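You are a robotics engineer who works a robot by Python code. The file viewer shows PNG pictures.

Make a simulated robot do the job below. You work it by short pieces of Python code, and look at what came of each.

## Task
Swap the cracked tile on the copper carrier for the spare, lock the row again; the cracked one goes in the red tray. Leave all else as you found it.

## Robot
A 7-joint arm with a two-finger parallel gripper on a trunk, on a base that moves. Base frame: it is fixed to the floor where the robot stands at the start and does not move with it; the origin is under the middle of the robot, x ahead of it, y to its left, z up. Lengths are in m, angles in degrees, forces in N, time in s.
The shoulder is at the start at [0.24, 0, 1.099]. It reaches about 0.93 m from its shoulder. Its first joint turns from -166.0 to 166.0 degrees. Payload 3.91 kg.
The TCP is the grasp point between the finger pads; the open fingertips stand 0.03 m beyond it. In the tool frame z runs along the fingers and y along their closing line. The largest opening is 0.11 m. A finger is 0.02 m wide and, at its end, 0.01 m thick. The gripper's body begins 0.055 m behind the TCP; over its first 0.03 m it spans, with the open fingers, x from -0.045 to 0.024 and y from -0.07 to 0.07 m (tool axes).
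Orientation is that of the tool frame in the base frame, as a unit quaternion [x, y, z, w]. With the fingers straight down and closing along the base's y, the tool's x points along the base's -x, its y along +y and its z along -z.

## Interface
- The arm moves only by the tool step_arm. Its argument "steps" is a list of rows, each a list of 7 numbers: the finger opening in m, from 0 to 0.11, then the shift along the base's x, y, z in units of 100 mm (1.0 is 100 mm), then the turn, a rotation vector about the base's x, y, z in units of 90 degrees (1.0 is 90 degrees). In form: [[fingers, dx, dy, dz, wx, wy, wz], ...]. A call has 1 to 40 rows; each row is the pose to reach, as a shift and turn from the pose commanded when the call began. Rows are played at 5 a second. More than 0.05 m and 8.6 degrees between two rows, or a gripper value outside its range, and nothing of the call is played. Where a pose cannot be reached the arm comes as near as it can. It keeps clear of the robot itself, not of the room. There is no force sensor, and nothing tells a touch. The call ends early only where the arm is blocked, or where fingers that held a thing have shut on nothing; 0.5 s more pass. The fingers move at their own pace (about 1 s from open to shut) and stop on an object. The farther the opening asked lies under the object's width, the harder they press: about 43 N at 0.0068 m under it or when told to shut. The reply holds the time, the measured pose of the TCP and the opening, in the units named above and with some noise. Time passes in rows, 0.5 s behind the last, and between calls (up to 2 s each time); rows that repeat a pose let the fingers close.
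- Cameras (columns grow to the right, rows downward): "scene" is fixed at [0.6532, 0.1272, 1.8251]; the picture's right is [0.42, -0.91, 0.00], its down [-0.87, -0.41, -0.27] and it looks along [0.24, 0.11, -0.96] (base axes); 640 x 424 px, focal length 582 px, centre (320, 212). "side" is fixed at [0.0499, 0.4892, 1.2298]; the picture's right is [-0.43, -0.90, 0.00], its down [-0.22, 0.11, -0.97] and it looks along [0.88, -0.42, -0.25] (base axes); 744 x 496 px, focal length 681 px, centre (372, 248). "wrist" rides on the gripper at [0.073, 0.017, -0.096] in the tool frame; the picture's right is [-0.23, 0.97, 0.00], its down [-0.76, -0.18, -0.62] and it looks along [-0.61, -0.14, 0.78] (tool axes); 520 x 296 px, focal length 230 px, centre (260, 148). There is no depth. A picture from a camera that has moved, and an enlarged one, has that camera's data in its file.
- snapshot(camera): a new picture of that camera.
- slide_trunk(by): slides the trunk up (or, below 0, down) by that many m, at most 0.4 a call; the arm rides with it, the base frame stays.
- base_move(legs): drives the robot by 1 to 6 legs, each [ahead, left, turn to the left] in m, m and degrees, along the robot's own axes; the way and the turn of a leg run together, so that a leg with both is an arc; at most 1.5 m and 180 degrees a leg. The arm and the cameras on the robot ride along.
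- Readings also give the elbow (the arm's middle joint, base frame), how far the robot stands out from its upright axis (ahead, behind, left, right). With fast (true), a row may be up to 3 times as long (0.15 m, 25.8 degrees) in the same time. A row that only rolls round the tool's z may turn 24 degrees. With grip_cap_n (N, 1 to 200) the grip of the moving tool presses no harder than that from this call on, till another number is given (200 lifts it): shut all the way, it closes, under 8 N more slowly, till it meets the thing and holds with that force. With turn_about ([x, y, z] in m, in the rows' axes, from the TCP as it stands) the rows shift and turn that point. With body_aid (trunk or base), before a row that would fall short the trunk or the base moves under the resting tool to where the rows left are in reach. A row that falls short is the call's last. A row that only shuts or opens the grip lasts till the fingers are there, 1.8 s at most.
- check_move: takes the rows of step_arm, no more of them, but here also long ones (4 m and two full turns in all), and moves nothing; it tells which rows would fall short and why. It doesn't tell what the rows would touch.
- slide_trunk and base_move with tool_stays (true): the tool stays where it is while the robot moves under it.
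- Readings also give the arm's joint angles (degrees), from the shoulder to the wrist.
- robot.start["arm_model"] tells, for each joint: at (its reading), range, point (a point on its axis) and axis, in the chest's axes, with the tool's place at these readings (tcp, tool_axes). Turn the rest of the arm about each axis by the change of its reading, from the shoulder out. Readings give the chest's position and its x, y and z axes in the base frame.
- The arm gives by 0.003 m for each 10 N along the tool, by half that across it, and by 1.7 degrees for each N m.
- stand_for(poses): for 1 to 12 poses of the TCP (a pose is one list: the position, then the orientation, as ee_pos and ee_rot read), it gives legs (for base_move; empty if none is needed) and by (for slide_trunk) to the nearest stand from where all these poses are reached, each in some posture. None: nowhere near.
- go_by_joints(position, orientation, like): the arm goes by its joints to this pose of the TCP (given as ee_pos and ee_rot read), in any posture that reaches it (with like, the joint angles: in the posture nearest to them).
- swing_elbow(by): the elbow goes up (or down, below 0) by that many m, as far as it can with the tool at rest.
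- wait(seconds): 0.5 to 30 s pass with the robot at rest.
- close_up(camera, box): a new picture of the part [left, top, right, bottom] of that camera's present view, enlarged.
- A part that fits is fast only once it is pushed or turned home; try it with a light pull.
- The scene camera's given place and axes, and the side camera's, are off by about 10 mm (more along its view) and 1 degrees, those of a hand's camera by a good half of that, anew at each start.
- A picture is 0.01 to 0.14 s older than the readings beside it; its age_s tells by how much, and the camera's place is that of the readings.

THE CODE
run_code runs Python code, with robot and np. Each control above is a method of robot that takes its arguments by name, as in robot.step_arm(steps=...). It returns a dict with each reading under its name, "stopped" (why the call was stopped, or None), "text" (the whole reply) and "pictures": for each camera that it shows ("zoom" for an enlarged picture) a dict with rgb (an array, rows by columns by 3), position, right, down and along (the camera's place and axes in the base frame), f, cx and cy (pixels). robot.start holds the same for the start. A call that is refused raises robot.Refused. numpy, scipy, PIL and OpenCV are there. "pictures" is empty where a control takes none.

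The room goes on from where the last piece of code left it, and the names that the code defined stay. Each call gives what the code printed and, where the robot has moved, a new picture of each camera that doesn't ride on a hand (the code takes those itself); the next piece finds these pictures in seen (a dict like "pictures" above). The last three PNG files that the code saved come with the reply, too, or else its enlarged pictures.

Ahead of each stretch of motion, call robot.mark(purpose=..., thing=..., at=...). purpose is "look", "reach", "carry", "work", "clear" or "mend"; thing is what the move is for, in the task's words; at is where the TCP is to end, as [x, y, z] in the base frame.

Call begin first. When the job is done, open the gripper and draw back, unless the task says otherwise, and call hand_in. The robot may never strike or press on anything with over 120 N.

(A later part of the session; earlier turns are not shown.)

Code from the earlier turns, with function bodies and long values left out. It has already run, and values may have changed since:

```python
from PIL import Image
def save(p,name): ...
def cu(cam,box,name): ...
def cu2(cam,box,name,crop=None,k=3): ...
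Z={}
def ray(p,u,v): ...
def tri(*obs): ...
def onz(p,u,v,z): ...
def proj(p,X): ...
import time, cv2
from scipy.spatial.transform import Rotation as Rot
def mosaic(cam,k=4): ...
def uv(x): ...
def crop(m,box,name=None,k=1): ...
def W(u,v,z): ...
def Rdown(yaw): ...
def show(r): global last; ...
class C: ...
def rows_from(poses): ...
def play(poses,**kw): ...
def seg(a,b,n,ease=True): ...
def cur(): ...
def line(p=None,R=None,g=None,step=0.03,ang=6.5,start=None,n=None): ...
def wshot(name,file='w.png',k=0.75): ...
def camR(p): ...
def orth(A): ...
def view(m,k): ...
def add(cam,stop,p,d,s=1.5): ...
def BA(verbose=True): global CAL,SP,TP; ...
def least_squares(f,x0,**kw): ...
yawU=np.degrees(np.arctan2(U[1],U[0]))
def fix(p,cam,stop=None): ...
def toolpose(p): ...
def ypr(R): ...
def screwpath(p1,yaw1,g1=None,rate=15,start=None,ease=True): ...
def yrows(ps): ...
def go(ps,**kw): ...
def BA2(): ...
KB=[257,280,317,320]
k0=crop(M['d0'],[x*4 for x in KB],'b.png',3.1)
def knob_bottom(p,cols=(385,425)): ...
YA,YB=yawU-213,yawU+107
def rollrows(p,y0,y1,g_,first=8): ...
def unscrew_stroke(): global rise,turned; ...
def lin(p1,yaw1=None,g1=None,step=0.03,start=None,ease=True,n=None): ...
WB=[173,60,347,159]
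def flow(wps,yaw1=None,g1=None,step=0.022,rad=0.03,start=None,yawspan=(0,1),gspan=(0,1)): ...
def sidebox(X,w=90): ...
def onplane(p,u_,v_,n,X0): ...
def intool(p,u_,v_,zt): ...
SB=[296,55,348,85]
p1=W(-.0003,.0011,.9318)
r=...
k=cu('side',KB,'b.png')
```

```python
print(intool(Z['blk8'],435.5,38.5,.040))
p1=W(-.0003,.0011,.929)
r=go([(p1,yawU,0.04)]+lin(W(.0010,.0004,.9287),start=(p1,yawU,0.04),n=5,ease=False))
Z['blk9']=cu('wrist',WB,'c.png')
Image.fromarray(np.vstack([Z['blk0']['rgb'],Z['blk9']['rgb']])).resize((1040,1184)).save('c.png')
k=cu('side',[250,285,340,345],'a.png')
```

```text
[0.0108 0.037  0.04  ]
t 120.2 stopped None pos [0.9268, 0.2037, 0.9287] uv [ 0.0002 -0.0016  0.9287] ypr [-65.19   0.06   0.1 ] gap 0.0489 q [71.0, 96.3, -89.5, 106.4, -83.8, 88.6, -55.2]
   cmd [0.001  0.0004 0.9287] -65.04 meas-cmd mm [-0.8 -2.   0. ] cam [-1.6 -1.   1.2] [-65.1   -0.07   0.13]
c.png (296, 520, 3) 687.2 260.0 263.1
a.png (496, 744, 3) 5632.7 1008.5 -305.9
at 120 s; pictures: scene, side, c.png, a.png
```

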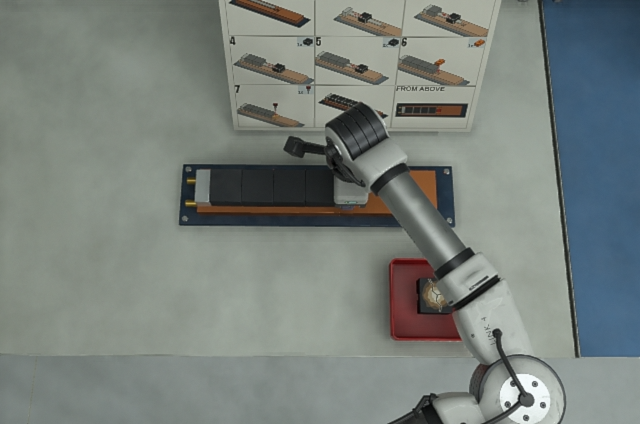

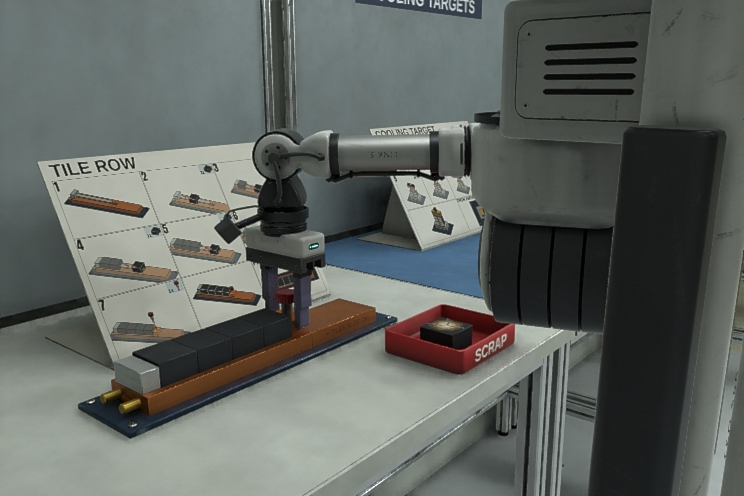

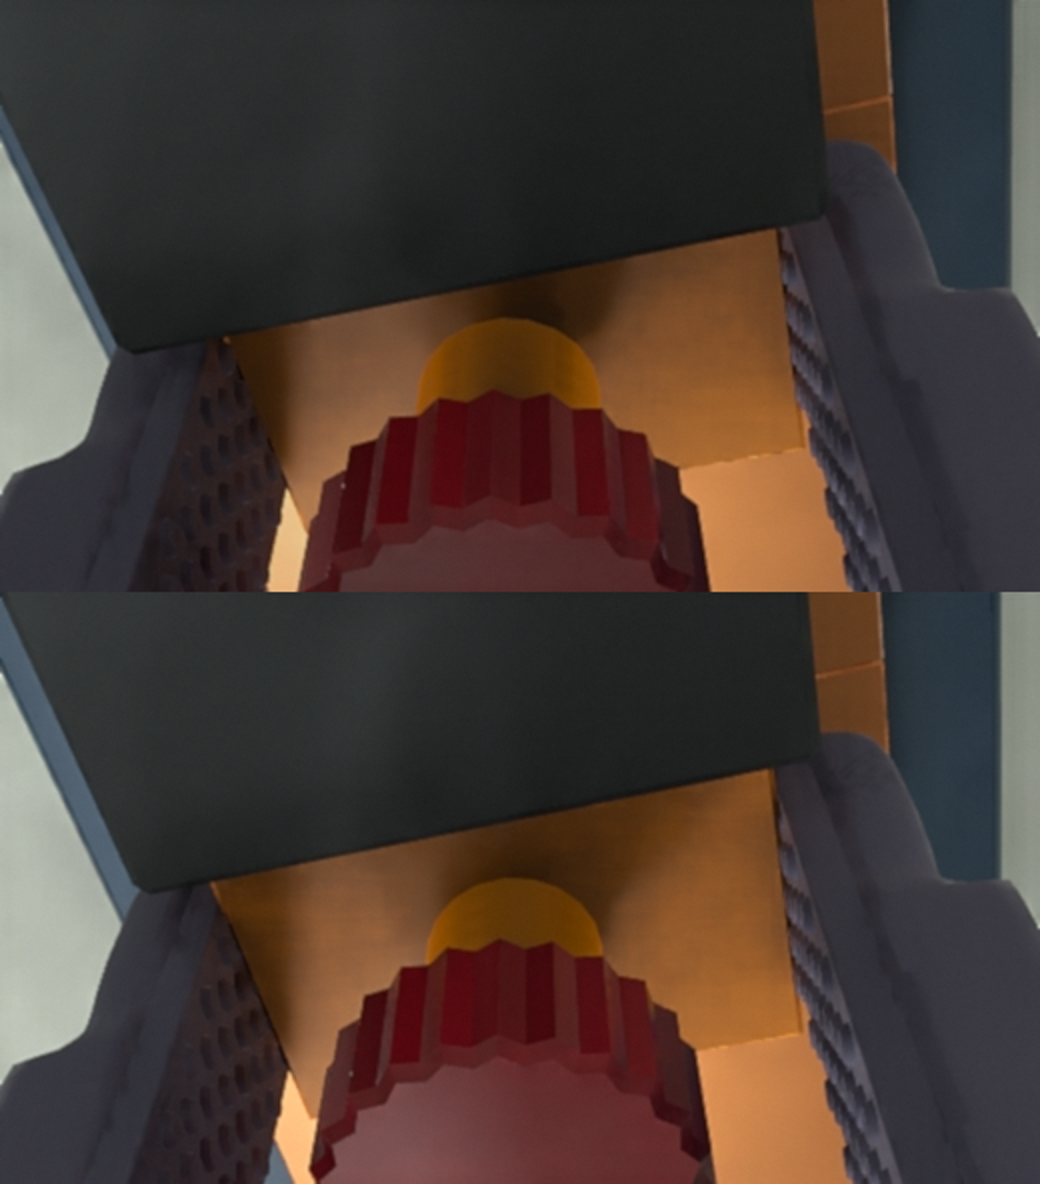

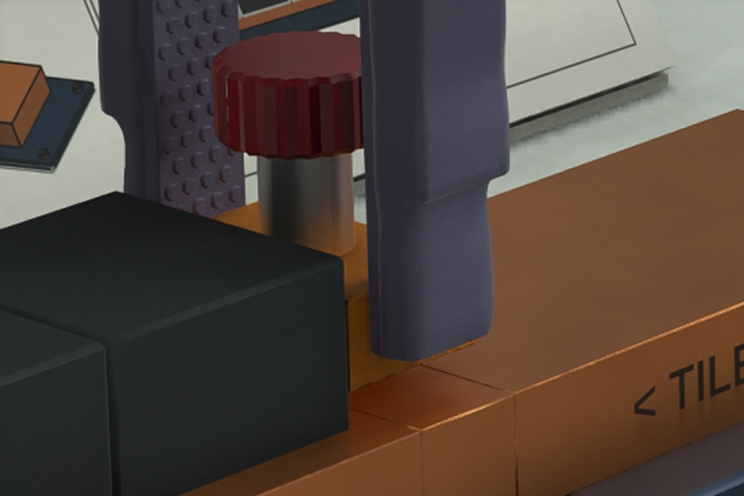

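```python
def seam(z=.040):
    p=robot.close_up(camera='wrist',box=SB)['pictures']['zoom']
    t=Z['sm7']['rgb'][110:200,165:285].astype(np.float32)
    m=cv2.matchTemplate(p['rgb'].astype(np.float32),t,cv2.TM_CCOEFF_NORMED);y,x=np.unravel_index(m.argmax(),m.shape)
    save(p,'b.png')
    return (x-165+241,y-110+150),intool(p,x-165+241,y-110+150,z),m.max()
print(seam())
r=go(lin(W(.0011,.0010,.9280),n=4,ease=False))
print(seam())
k=cu('side',[250,285,340,345],'a.png')
```

```text
((np.int64(248), np.int64(161)), array([0.0114, 0.0382, 0.04  ]), np.float32(0.9938822))
t 121.1 stopped None pos [0.929, 0.2038, 0.9284] uv [0.0011 0.0004 0.9284] ypr [-65.25   0.19  -0.12] gap 0.0489 q [70.8, 96.3, -89.6, 106.1, -83.8, 88.7, -55.3]
   cmd [0.0011 0.001  0.928 ] -65.04 meas-cmd mm [-0.  -0.6  0.4] cam [ 0.4 -0.8  0.7] [-65.2   -0.01  -0.07]
((np.int64(256), np.int64(165)), array([0.0111, 0.0386, 0.04  ]), np.float32(0.9947556))
a.png (496, 744, 3) 5632.7 1008.5 -305.9
at 121 s; pictures: scene, side, b.png, a.png
```

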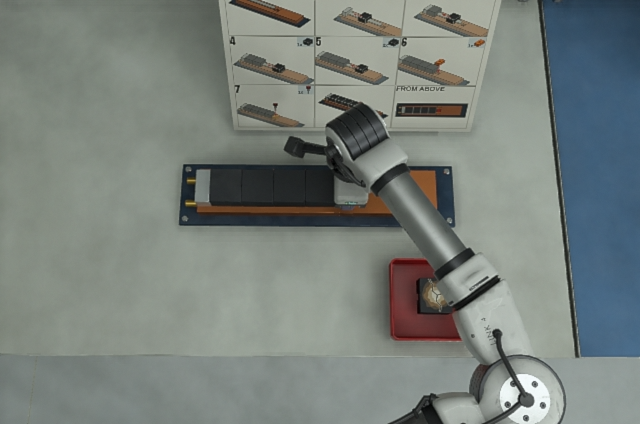

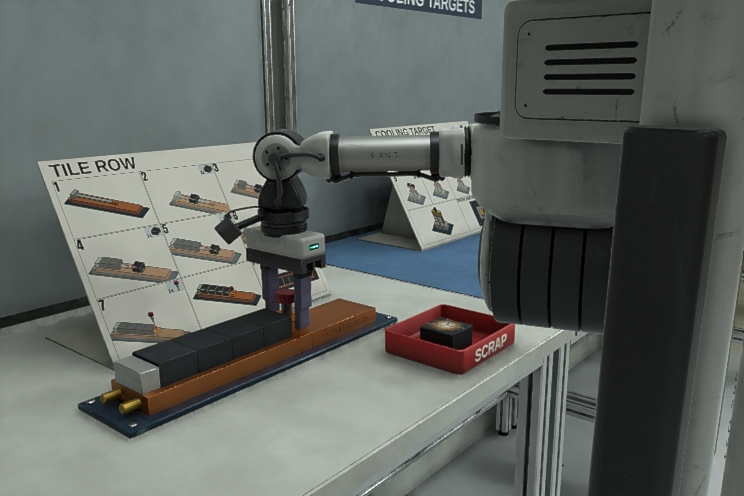

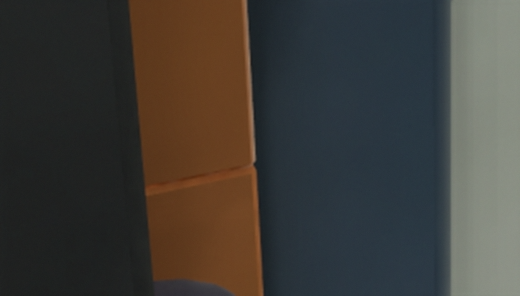

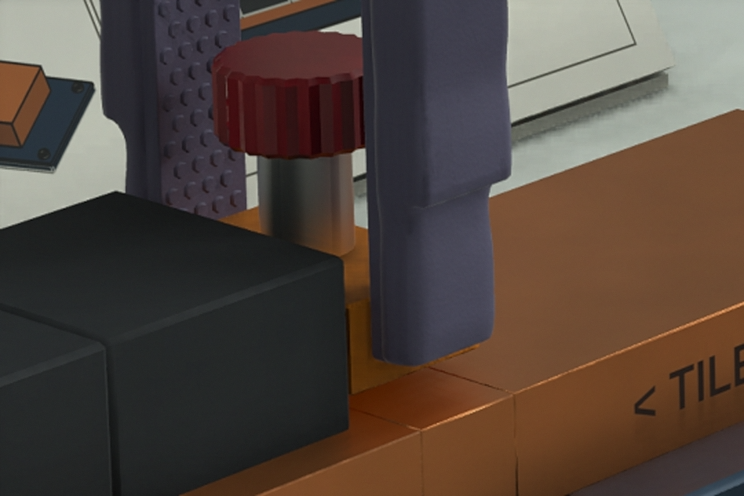

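```python
robot.mark(purpose='work',thing="orange lock block",at=[float(x) for x in W(0.0008,.001,.9235)])
r=go(lin(W(.0008,.0010,.9233),n=4,ease=False))
k=cu('side',[250,285,340,345],'a.png')
k=cu('side',KB,'b.png');print(knob_bottom(k))
```

```text
t 122.2 stopped None pos [0.9284, 0.2042, 0.9254] uv [0.0005 0.     0.9254] ypr [-65.09   0.     0.  ] gap 0.0489 q [70.7, 96.0, -89.9, 106.2, -84.1, 88.4, -55.3]
   cmd [0.0008 0.001  0.9233] -65.04 meas-cmd mm [-0.3 -1.   2.1] cam [-0.6 -0.   2.3] [-65.13  -0.02   0.07]
a.png (496, 744, 3) 5632.7 1008.5 -305.9
b.png (496, 744, 3) 8449.0 1426.0 -396.8
(np.int64(177), np.int64(292))
at 122 s; pictures: scene, side, a.png, b.png
```

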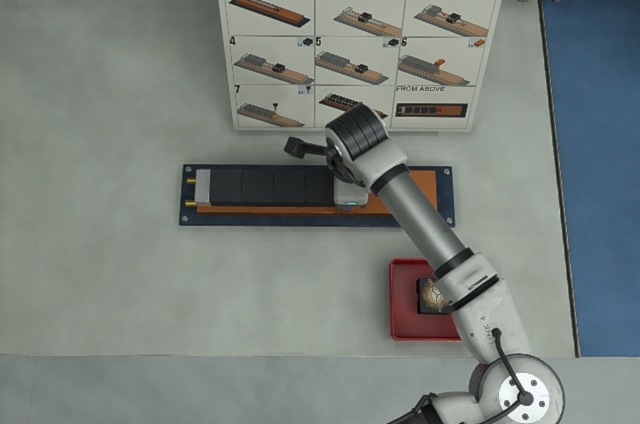

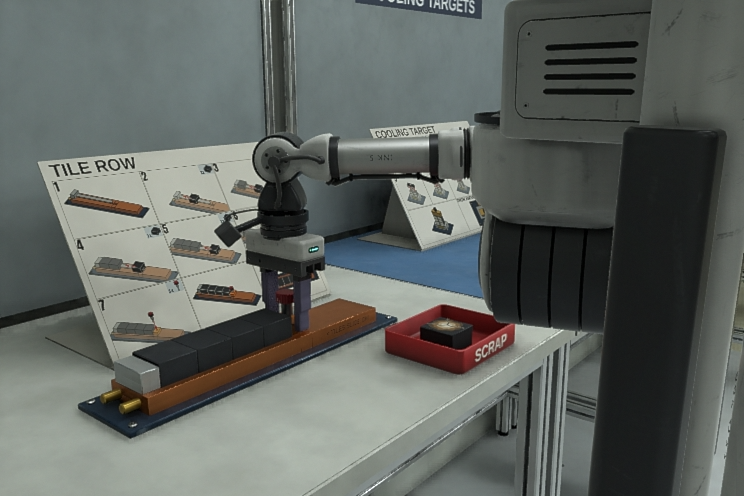

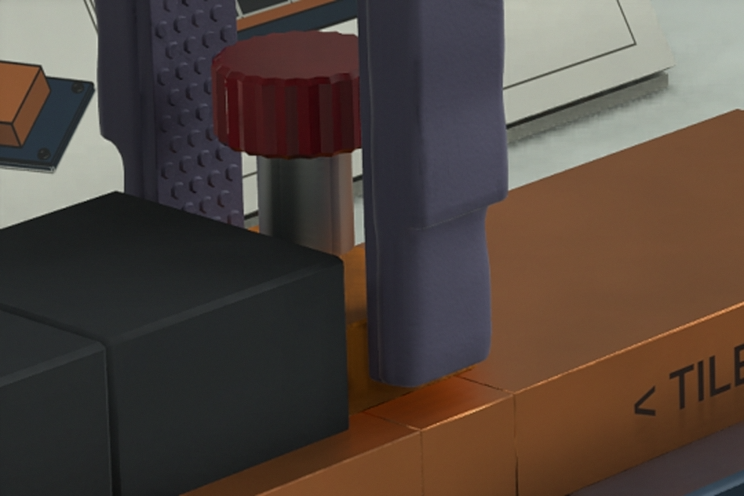

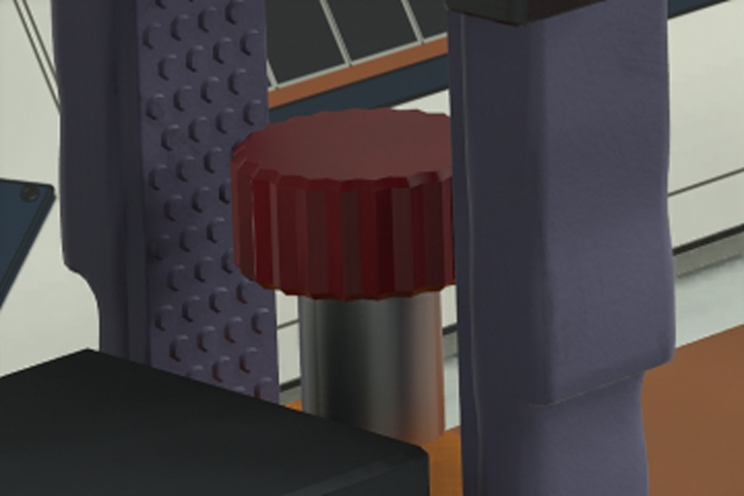

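```python
robot.mark(purpose='reach',thing="red knob of the row's lock",at=[float(x) for x in W(0,0,.96)])
pg=W(0.0001,0.0002,.9602)
ps=[(C.p.copy(),yawU,0.062)]
ps+=lin(W(0.0001,0.0002,.956),start=ps[-1],step=.012)
ps+=rollrows(pg,yawU,YB,0.042)
r=go(ps)
k=cu('side',KB,'b.png');print(knob_bottom(k))
Z['kw3']=cu('wrist',[195,75,325,149],'c.png')
robot.mark(purpose='work',thing="red knob of the row's lock",at=[float(x) for x in W(0,0,.955)])
pd=pg-np.array([0,0,.0025])
r=go([(pg,YB,0.02)]+rollrows(pd,YB,YA,0.02));turned_in=YB-YA
k=cu('side',KB,'a.png');print(knob_bottom(k),knob_bottom(k,(290,330)),knob_bottom(k0,(290,330)))
```

```text
t 125.1 stopped None pos [0.9268, 0.2046, 0.9582] uv [-0.0006 -0.0012  0.9582] ypr [42.09  0.04 -0.11] gap 0.0421 q [70.5, 94.5, -83.7, 105.8, -84.1, 94.8, -162.1]
   cmd [0.0001 0.0002 0.9602] 41.96 meas-cmd mm [-0.7 -1.4 -2. ] cam [ 0.7  0.9 -1.4] [42.09 -0.01 -0.09]
b.png (496, 744, 3) 8449.0 1426.0 -396.8
(np.int64(109), np.int64(295))
c.png (296, 520, 3) 919.8 260.0 292.0
t 129.4 stopped None pos [0.9273, 0.2038, 0.958] uv [ 0.0004 -0.0011  0.958 ] ypr [81.97 -0.01 -0.16] gap 0.0279 q [70.6, 110.2, -95.8, 105.7, -72.0, 79.3, 154.7]
   cmd [0.0001 0.0002 0.9577] -278.04 meas-cmd mm [ 0.3 -1.3  0.3] cam [0.1 1.2 1.3] [81.91 -0.07 -0.2 ]
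a.png (496, 744, 3) 8449.0 1426.0 -396.8
None None (np.int64(159), np.int64(338))
at 129 s; pictures: scene, side, b.png, c.png, a.png
```

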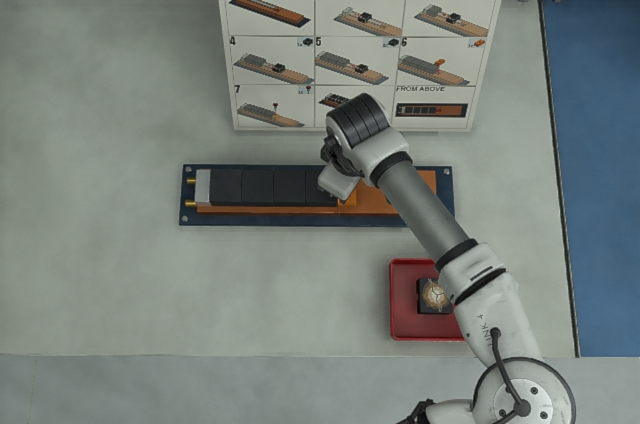

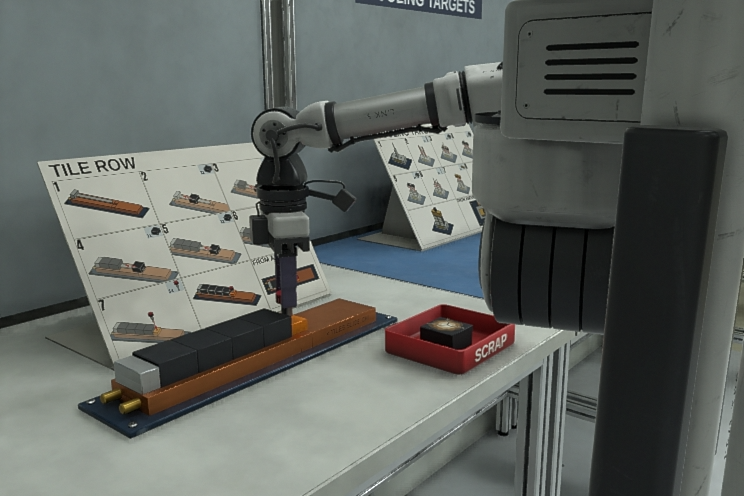

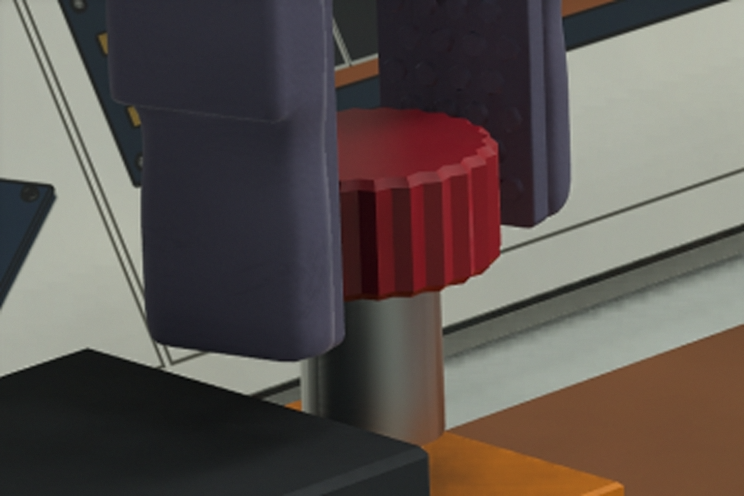

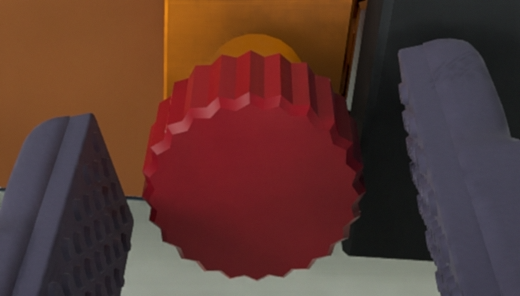

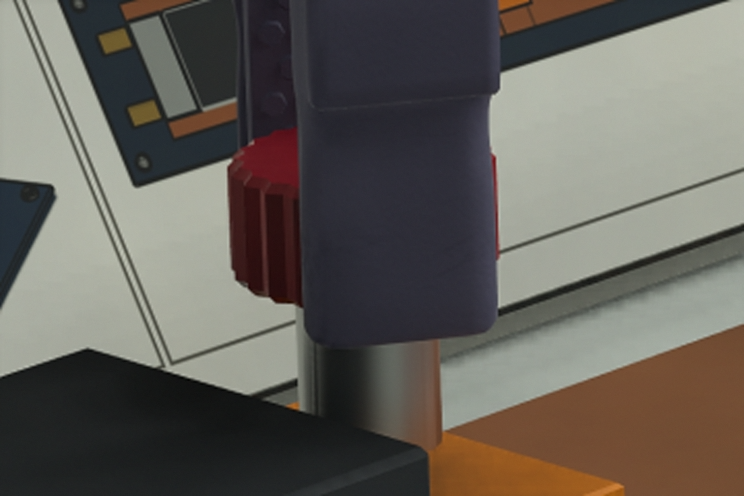

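```python
def rewind(exp):
    pg=W(0.0001,0.0002,.9555+exp/1000)
    r=go([(C.p.copy(),C.yaw,0.04)]+rollrows(pg,C.yaw,YB,0.04))
    k=cu('side',KB,'a.png');h=(337-knob_bottom(k)[1])/8.4;print('turned in',turned_in,'height',round(h,2),'expected',round(exp,2))
    return pg,h,r
for i in range(3):
    exp=5.0-turned_in/360*1.25
    pg,h,r=rewind(exp)
    if abs(h-exp)>0.45 or r['stopped']: break
    r=go([(pg,YB,0.02)]+rollrows(pg-np.array([0,0,.0015]),YB,YA,0.02));turned_in+=YB-YA
    if r['stopped']: break
k=cu('side',KB,'b.png')
```

```text
t 133.9 stopped None pos [0.9301, 0.2042, 0.9603] uv [0.0012 0.0016 0.9603] ypr [41.94 -0.25  0.02] gap 0.04 q [70.3, 92.9, -82.5, 105.4, -85.2, 96.3, -162.2]
   cmd [0.0001 0.0002 0.9594] 41.96 meas-cmd mm [1.1 1.4 0.9] cam [ 1.7  1.  -0.3] [42.06 -0.09  0.13]
a.png (496, 744, 3) 8449.0 1426.0 -396.8
turned in 320.0 height 4.17 expected 3.89
t 138.3 stopped None pos [0.9284, 0.2049, 0.9591] uv [-0.0002  0.0003  0.9591] ypr [81.89 -0.25 -0.06] gap 0.0284 q [70.8, 109.3, -95.0, 105.6, -72.4, 80.0, 154.8]
   cmd [0.0001 0.0002 0.9579] -278.04 meas-cmd mm [-0.3  0.1  1.2] cam [-0.2  0.2  0.8] [81.76 -0.37  0.08]
t 142.6 stopped None pos [0.9303, 0.2041, 0.9578] uv [0.0013 0.0017 0.9578] ypr [42.09 -0.04  0.11] gap 0.0404 q [70.3, 92.3, -82.4, 105.5, -85.6, 96.6, -162.3]
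   cmd [0.0001 0.0002 0.9583] 41.96 meas-cmd mm [ 1.2  1.5 -0.5] cam [1.9 2.1 0.7] [42.05 -0.08  0.23]
a.png (496, 744, 3) 8449.0 1426.0 -396.8
turned in 640.0 height 2.86 expected 2.78
t 146.9 stopped None pos [0.9286, 0.2052, 0.9573] uv [-0.0004  0.0007  0.9573] ypr [81.97  0.    0.  ] gap 0.0284 q [70.7, 108.2, -94.5, 105.5, -73.3, 81.1, 155.0]
   cmd [0.0001 0.0002 0.9568] -278.04 meas-cmd mm [-0.5  0.5  0.5] cam [ 0.7  1.1 -0.2] [82.02 -0.12  0.23]
t 151.0 stopped None pos [0.9283, 0.205, 0.9575] uv [-0.0003  0.0003  0.9575] ypr [42.09  0.08 -0.21] gap 0.0402 q [70.3, 91.7, -82.1, 105.9, -86.4, 97.2, -162.0]
   cmd [0.0001 0.0002 0.9572] 41.96 meas-cmd mm [-0.4  0.1  0.3] cam [-0.2 -1.  -0.9] [42.28 -0.05 -0.2 ]
a.png (496, 744, 3) 8449.0 1426.0 -396.8
turned in 960.0 height 1.55 expected 1.67
t 155.3 stopped None pos [0.9283, 0.2039, 0.9564] uv [ 0.0007 -0.0002  0.9564] ypr [81.56 -0.1  -0.24] gap 0.0281 q [70.9, 107.3, -93.9, 105.9, -74.4, 81.6, 155.8]
   cmd [0.0001 0.0002 0.9557] -278.04 meas-cmd mm [ 0.6 -0.4  0.7] cam [1.1 1.1 0.9] [81.65 -0.12 -0.07]
b.png (496, 744, 3) 8449.0 1426.0 -396.8
at 155 s; pictures: scene, side, a.png, b.png
```

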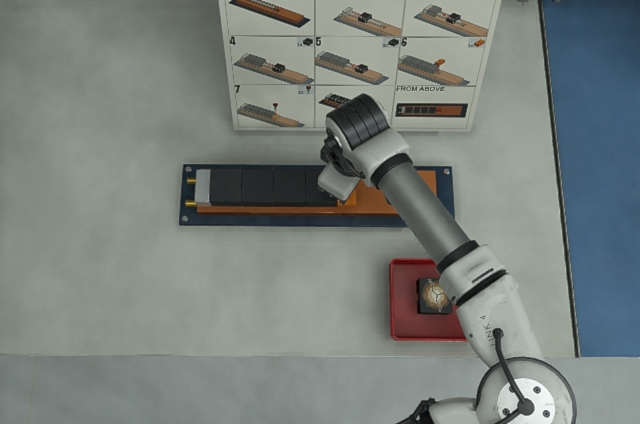

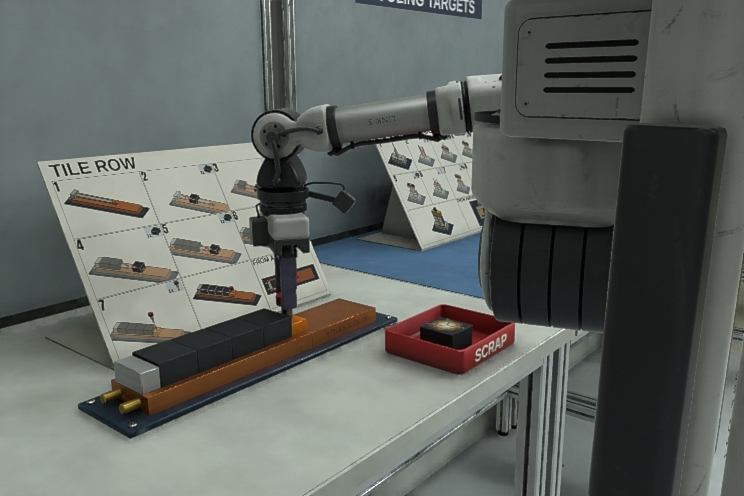

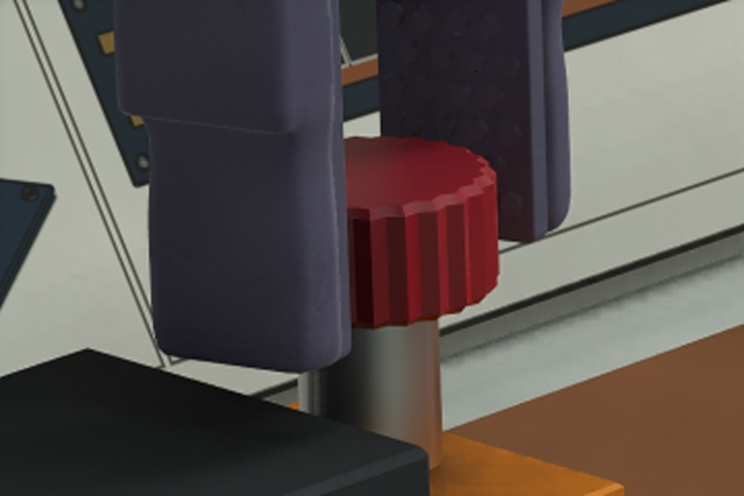

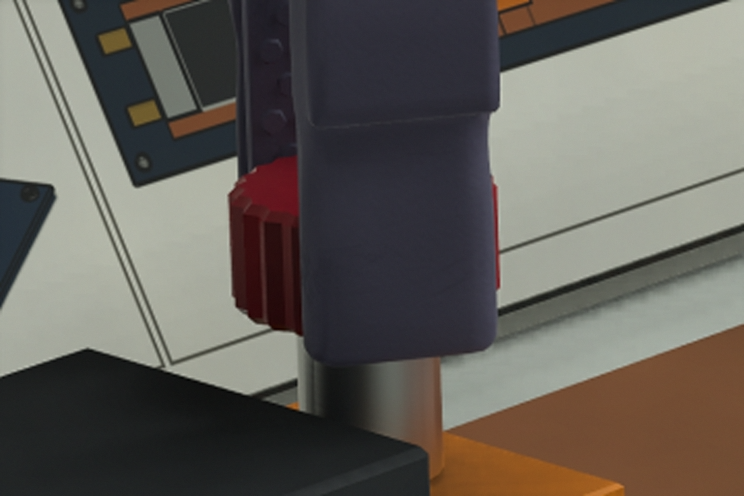

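```python
from scipy.ndimage import map_coordinates
def phase(zt=.0165,name=None):
    p=robot.close_up(camera='wrist',box=[212,98,308,153])['pictures']['zoom']
    if name: save(p,name)
    q=fix(p,'wrist',(np.zeros(3),np.eye(3)));im=p['rgb'].astype(float)
    hsv=cv2.cvtColor(p['rgb'].astype(np.uint8),cv2.COLOR_RGB2HSV).astype(float)
    red=(((hsv[...,0]>165)|(hsv[...,0]<5))&(hsv[...,1]>70)).astype(float)
    th=np.radians(np.arange(120,240,.25));rr=np.arange(.010,.020,.00005)
    X=np.stack([np.outer(np.cos(th),rr),np.outer(np.sin(th),rr),np.full((len(th),len(rr)),zt)],-1)
    px=proj(q,X);rad=map_coordinates(red,[px[...,1],px[...,0]],order=1).sum(1)*.05+10
    best=None
    for n in (20,22,24,26,28):
        A=np.stack([np.ones_like(th),np.cos(th),np.sin(th),np.cos(n*(th-np.pi)),np.sin(n*(th-np.pi))],1);c=np.linalg.lstsq(A,rad,rcond=None)[0]
        amp=np.hypot(c[3],c[4])
        if best is None or amp>best[1]: best=(n,round(amp,2),round(np.degrees(np.arctan2(c[4],c[3]))/n+np.degrees(c[2]/15),1),c[:3].round(2))
    return best
pg=W(0,0,.9558);YC=yawU+20
r=go([(C.p.copy(),C.yaw,0.04)]+rollrows(pg,C.yaw,YC,0.04)+[(pg,YC,0.04),(pg,YC,0.02)],grip_cap_n=28)
ph0=phase(name='b.png');print(ph0)
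pd=pg-np.array([0,0,.0007])
r=go(rollrows(pd,YC,YC-150,0.02)+[(pd,YC-158,0.02),(pd,YC-166,0.02)])
print(phase(name='c.png'));k=cu('side',KB,'a.png');print(knob_bottom(k))
```

```text
t 159.7 stopped None pos [0.9283, 0.2041, 0.9559] uv [ 0.0005 -0.0001  0.9559] ypr [-45.03  -0.21   0.09] gap 0.0288 q [70.5, 94.3, -84.1, 105.8, -84.4, 94.6, -75.1]
   cmd [0.     0.     0.9558] -45.04 meas-cmd mm [ 0.5 -0.1  0.1] cam [ 0.2 -0.6 -0.5] [-44.98  -0.26   0.02]
(24, np.float64(0.34), np.float64(5.6), array([14.4 ,  0.15,  0.07]))
t 162.1 stopped None pos [0.9287, 0.2031, 0.9549] uv [ 0.0016 -0.0001  0.9549] ypr [149.04  -0.14  -0.08] gap 0.0288 q [71.0, 102.1, -90.2, 105.6, -78.2, 86.5, 89.3]
   cmd [0.     0.     0.9551] -211.04 meas-cmd mm [ 1.6 -0.1 -0.2] cam [-0.2  1.5  0.5] [149.15  -0.22   0.05]
(24, np.float64(0.34), np.float64(4.9), array([14.47,  0.02, -0.02]))
a.png (496, 744, 3) 8449.0 1426.0 -396.8
(np.int64(154), np.int64(336))
at 162 s; pictures: scene, side, b.png, c.png, a.png
```

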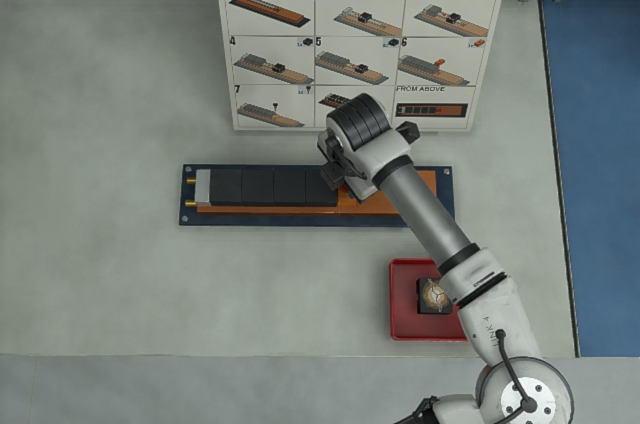

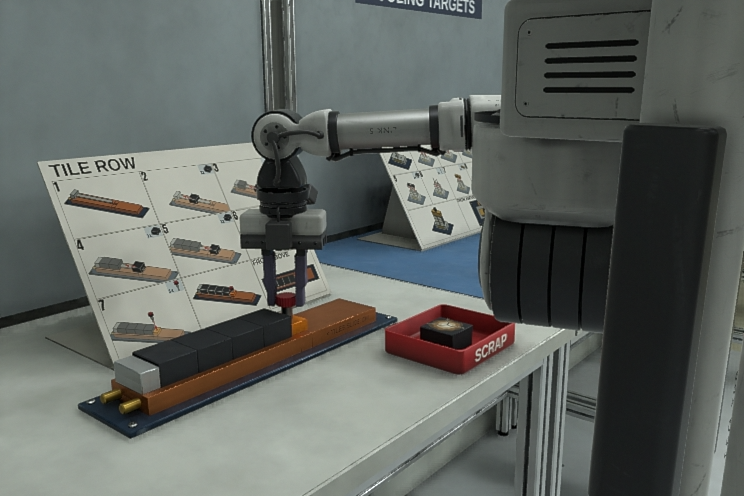

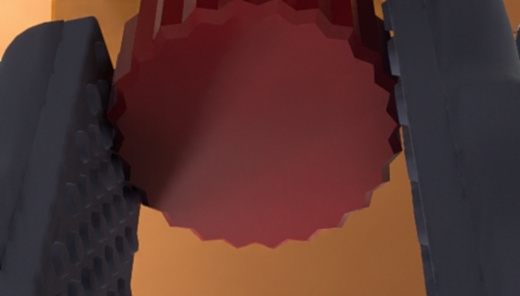

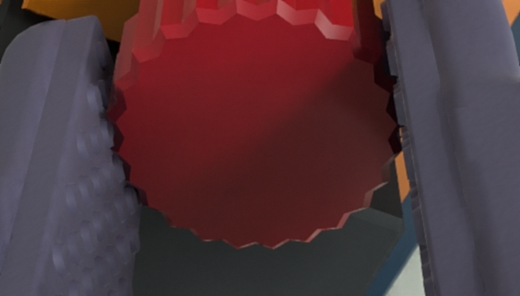

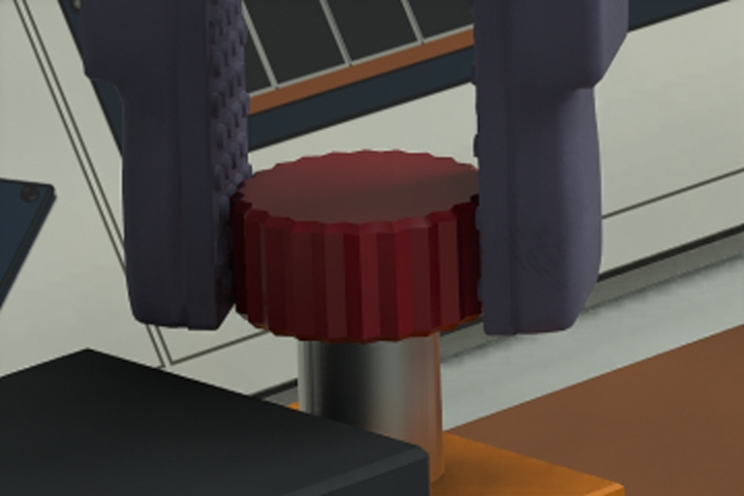

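```python
prev=4.9
for i in range(3):
    y0=C.yaw
    r=go([(pd,y0-d_,0.02) for d_ in (7,15,22)])
    ph=phase(name='c.png');sl=(ph[2]-prev+7.5)%15-7.5;prev=ph[2]
    lagy=(ypr(Rot.from_quat(r['ee_rot']).as_matrix())[0]-C.yaw+180)%360-180
    print(ph,'slip',round(sl,1),'yaw lag',round(lagy,2))
    if abs(sl)>2 or lagy>0.8 or r['stopped']: break
k=cu('side',KB,'a.png');print(knob_bottom(k,(330,370)),knob_bottom(k0,(330,370)))
```

```text
t 163.0 stopped None pos [0.9286, 0.2031, 0.9548] uv [ 0.0015 -0.0002  0.9548] ypr [127.64  -0.15  -0.05] gap 0.0288 q [71.0, 103.0, -90.8, 105.7, -77.5, 85.6, 110.7]
   cmd [0.     0.     0.9551] -233.04 meas-cmd mm [ 1.5 -0.2 -0.3] cam [0.2 0.4 0. ] [127.55  -0.16  -0.02]
(24, np.float64(0.33), np.float64(5.1), array([14.35, -0.21, -0.02])) slip 0.2 yaw lag 0.68
t 163.9 stopped None pos [0.9288, 0.2026, 0.9548] uv [ 0.0021 -0.0003  0.9548] ypr [105.44  -0.32  -0.04] gap 0.0284 q [71.0, 104.8, -92.2, 105.7, -76.2, 83.8, 132.4]
   cmd [0.     0.     0.9551] -255.04 meas-cmd mm [ 2.1 -0.3 -0.3] cam [-0.1  0.9 -0.4] [105.38  -0.19   0.07]
(24, np.float64(0.31), np.float64(2.5), array([14.12, -0.78,  0.17])) slip -2.6 yaw lag 0.48
a.png (496, 744, 3) 8449.0 1426.0 -396.8
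(np.int64(153), np.int64(342)) (np.int64(154), np.int64(343))
at 164 s; pictures: scene, side, c.png, a.png
```

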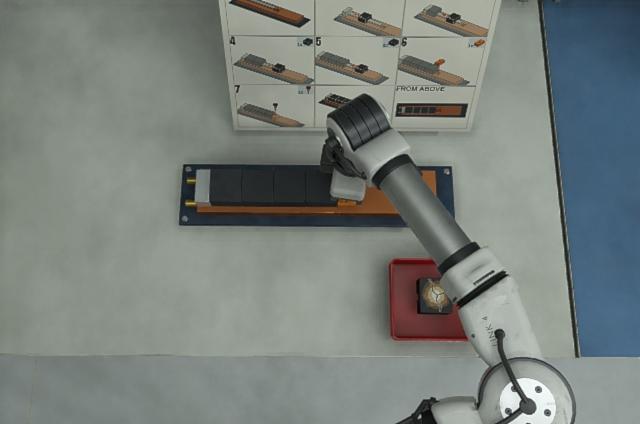

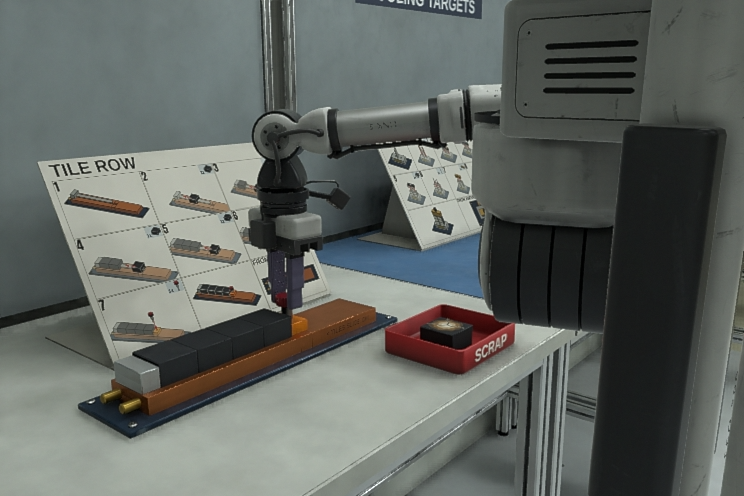

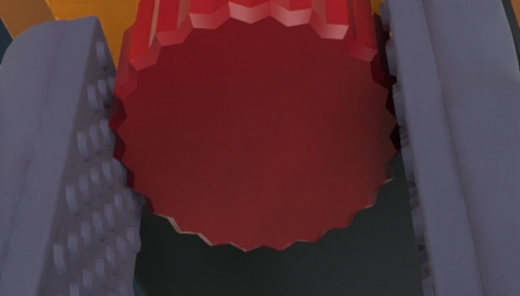

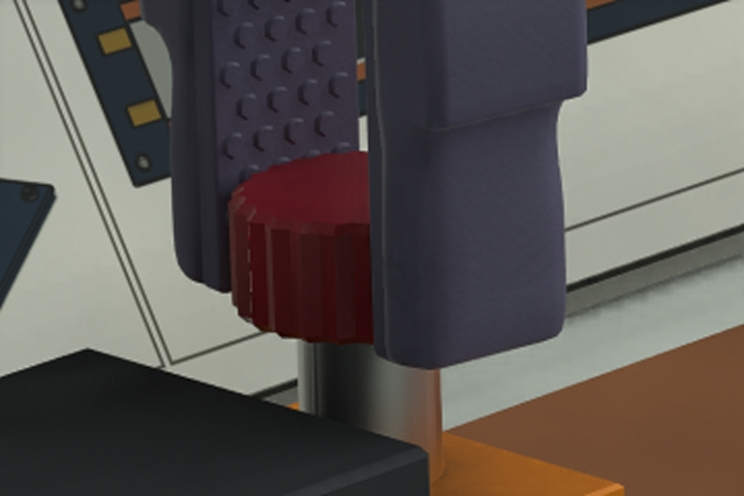

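```python
ka=k;y0=C.yaw
r=go([(pd,y0-d_,0.02) for d_ in (3,6,9)],grip_cap_n=36)
ph=phase(name='c.png');print(ph,'slip',(ph[2]-prev)%15-15)
kb=cu('side',KB,'a.png')
Image.fromarray(np.clip(np.vstack([x['rgb'][140:360,200:520] for x in (k0,ka,kb)]).astype(float)*1.8,0,255).astype(np.uint8)).resize((640,1320)).save('a.png')
```

```text
t 164.9 stopped None pos [0.9286, 0.2028, 0.9547] uv [ 0.0018 -0.0004  0.9547] ypr [96.89 -0.08 -0.09] gap 0.0279 q [70.9, 105.6, -92.8, 105.8, -75.6, 83.1, 141.0]
   cmd [0.     0.     0.9551] -264.04 meas-cmd mm [ 1.8 -0.4 -0.4] cam [0.8 1.5 0.5] [96.9  -0.03 -0.05]
(24, np.float64(0.34), np.float64(-2.6), array([14.56, -0.35,  0.04])) slip -5.1
a.png (496, 744, 3) 8449.0 1426.0 -396.8
at 165 s; pictures: scene, side, c.png, a.png
```

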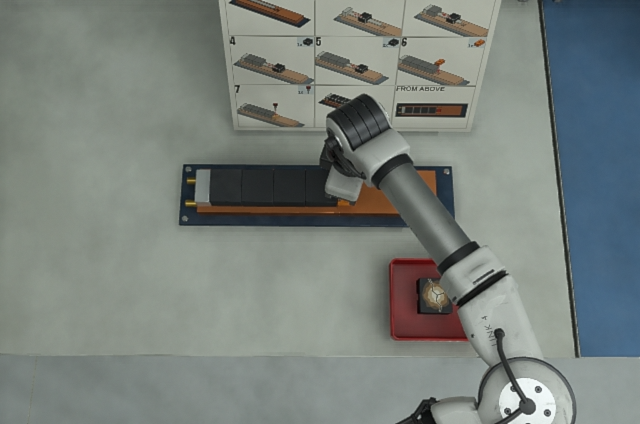

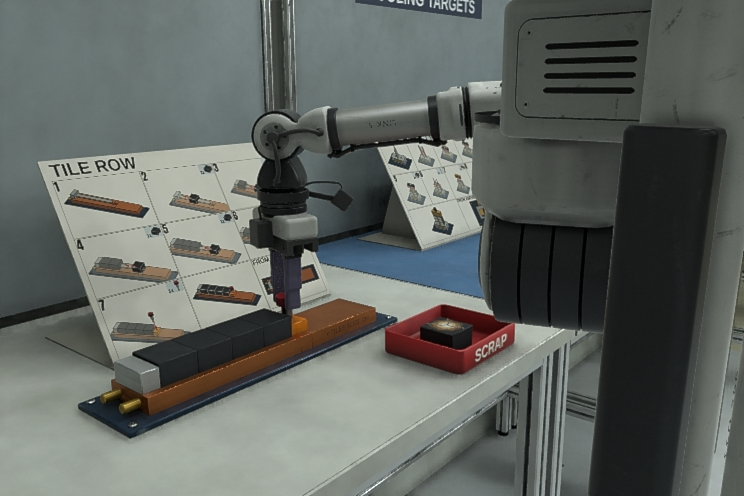

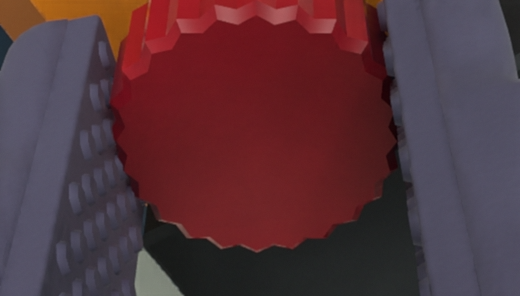

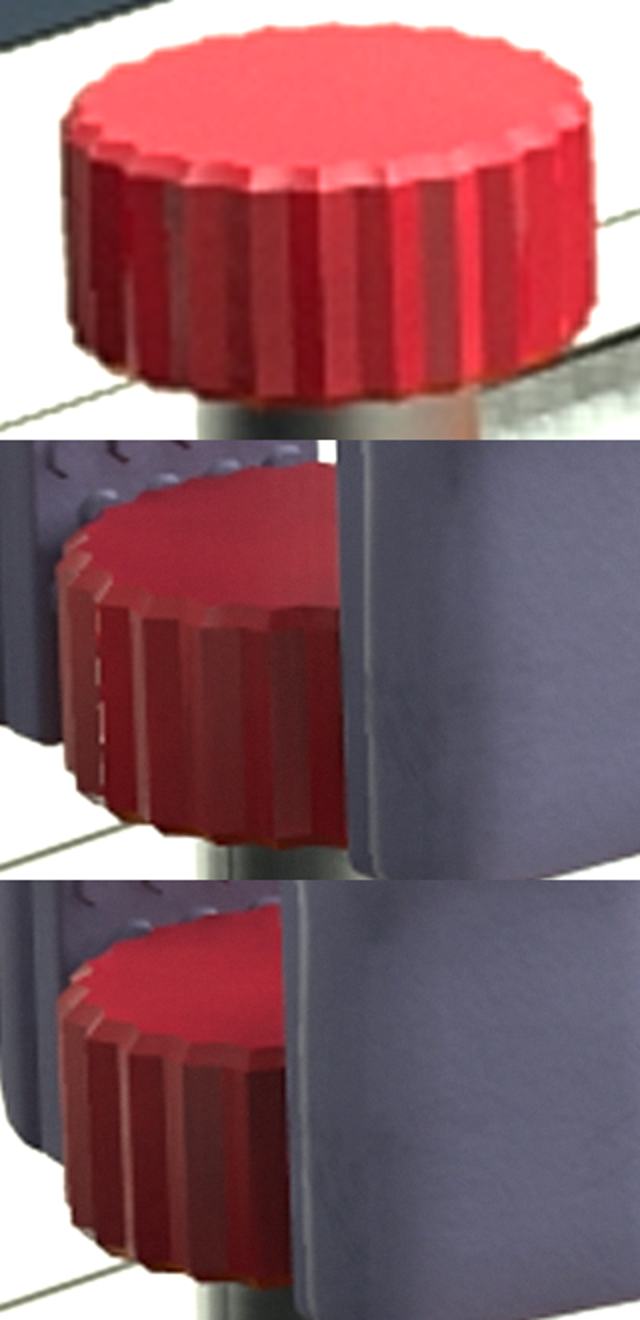

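```python
r=go([(pd+np.array([0,0,.003]),C.yaw,0.02)])
k=cu('side',KB,'a.png');a_,b_=knob_bottom(k,(290,330)),knob_bottom(kb,(290,330));print(a_,b_)
if abs(a_[1]-b_[1])<=3:
    pe=W(.03,-.10,1.09)
    robot.mark(purpose='clear',thing="red knob of the row's lock",at=[float(x) for x in pe])
    ps=[(C.p.copy(),C.yaw,0.05)]
    ps+=flow([W(0,0,1.03),pe],g1=0.11,start=ps[-1],step=.02,rad=.04,gspan=(.1,.9))
    r=go(ps,grip_cap_n=200)
    e1=cu('side',[190,285,340,385],'a.png')
    Image.fromarray(np.vstack([Z['d2']['rgb'][:330],e1['rgb'][:330]])).resize((1116,990)).save('a.png')
    cu('side',[70,260,530,450],'b.png');cu('scene',[170,140,500,350],'c.png')
```

```text
t 165.3 stopped None pos [0.9286, 0.2028, 0.9547] uv [ 0.0018 -0.0004  0.9547] ypr [96.65  0.09 -0.08] gap 0.0279 q [71.0, 105.7, -92.8, 105.8, -75.6, 83.1, 141.2]
   cmd [0.     0.     0.9581] -264.04 meas-cmd mm [ 1.8 -0.4 -3.4] cam [ 0.9  1.3 -2. ] [96.51 -0.13  0.06]
a.png (496, 744, 3) 8449.0 1426.0 -396.8
(np.int64(157), np.int64(337)) (np.int64(157), np.int64(337))
t 168.6 stopped None pos [0.8501, 0.1344, 1.09] uv [ 0.0307 -0.1004  1.09  ] ypr [95.91  0.09 -0.08] gap 0.1081 q [88.7, 111.8, -72.6, 114.2, -63.0, 95.8, 138.4]
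   cmd [ 0.03 -0.1   1.09] -264.04 meas-cmd mm [ 0.7 -0.4  0. ] cam [-0.2  0.3  0.5] [96.11  0.04 -0.02]
a.png (496, 744, 3) 3379.6 902.7 -183.5
b.png (496, 744, 3) 1102.0 488.5 94.9
c.png (424, 640, 3) 1129.6 290.9 148.0
at 169 s; pictures: scene, side, a.png, b.png, c.png
```

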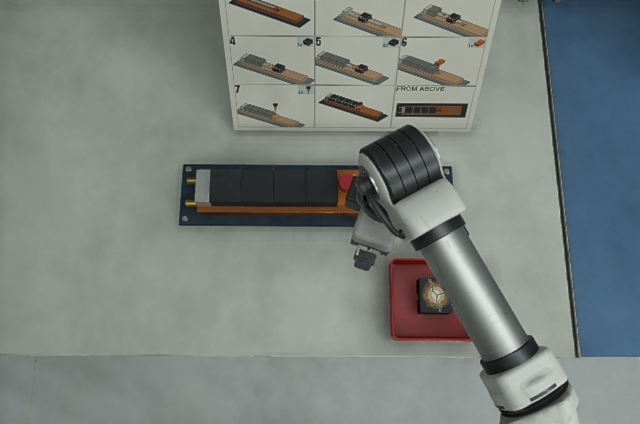

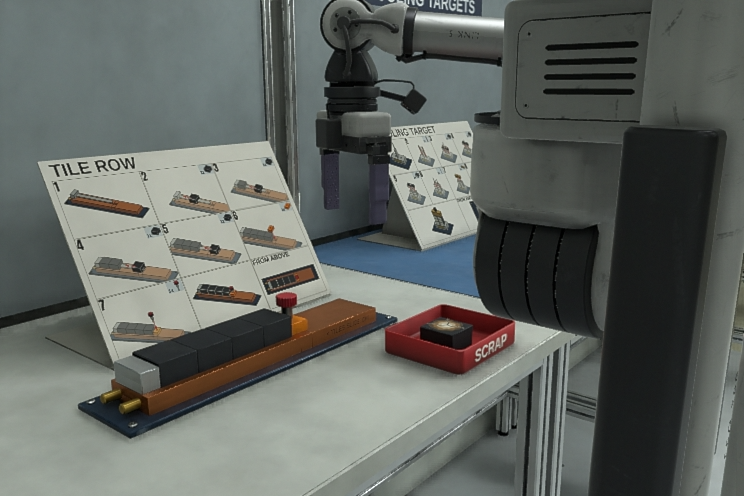

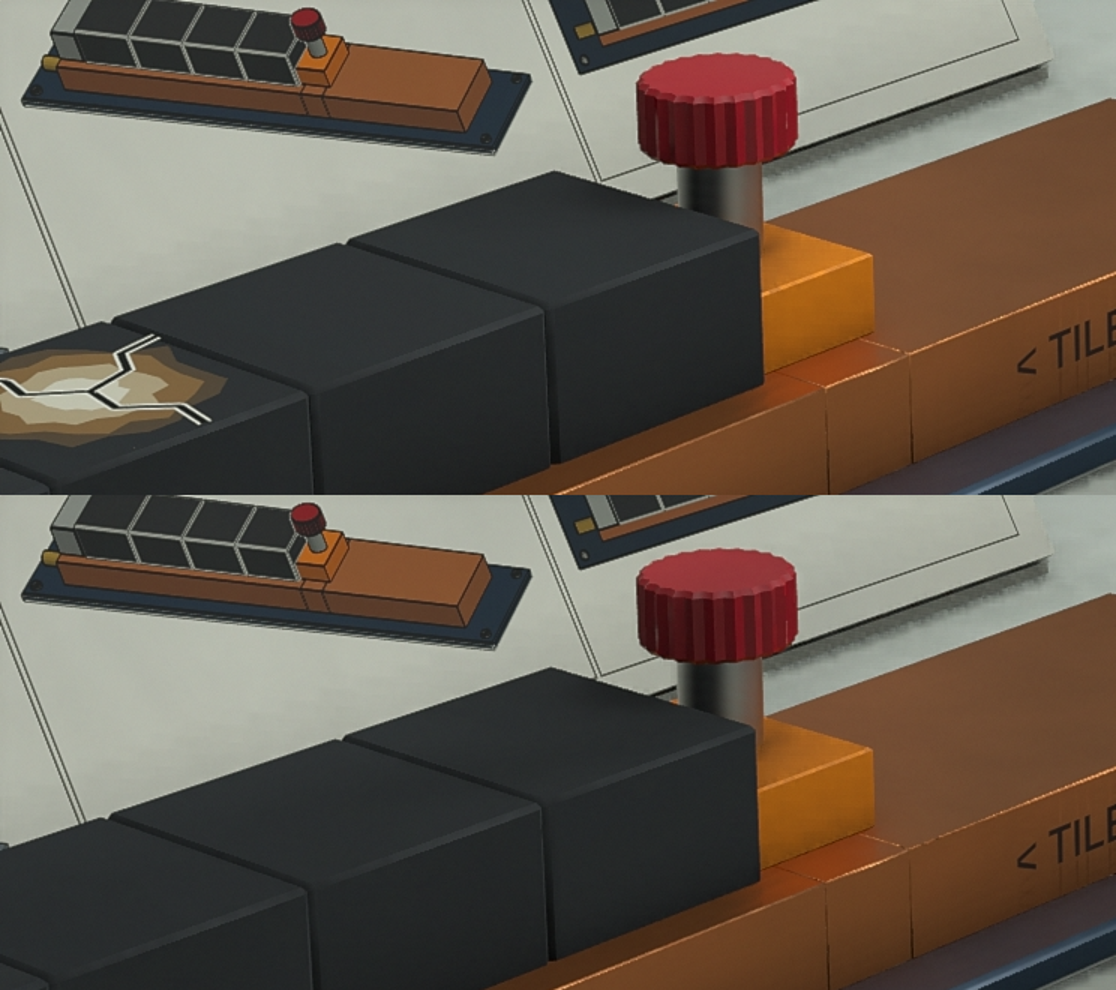

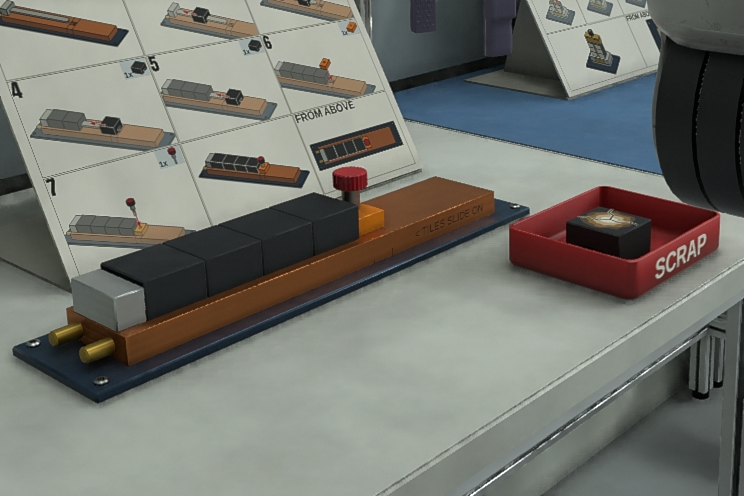

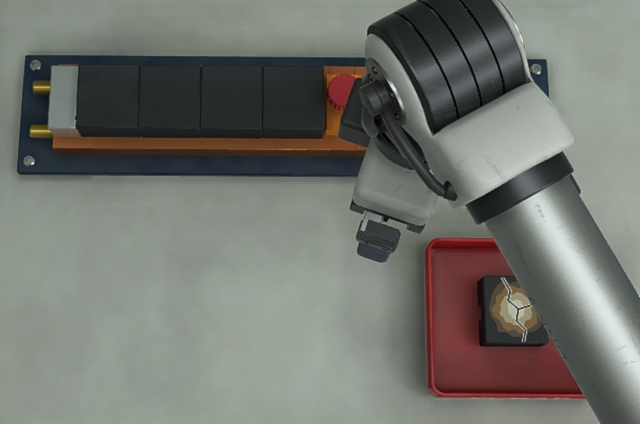

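Request:
hand_in()

```text
Handed in.
```

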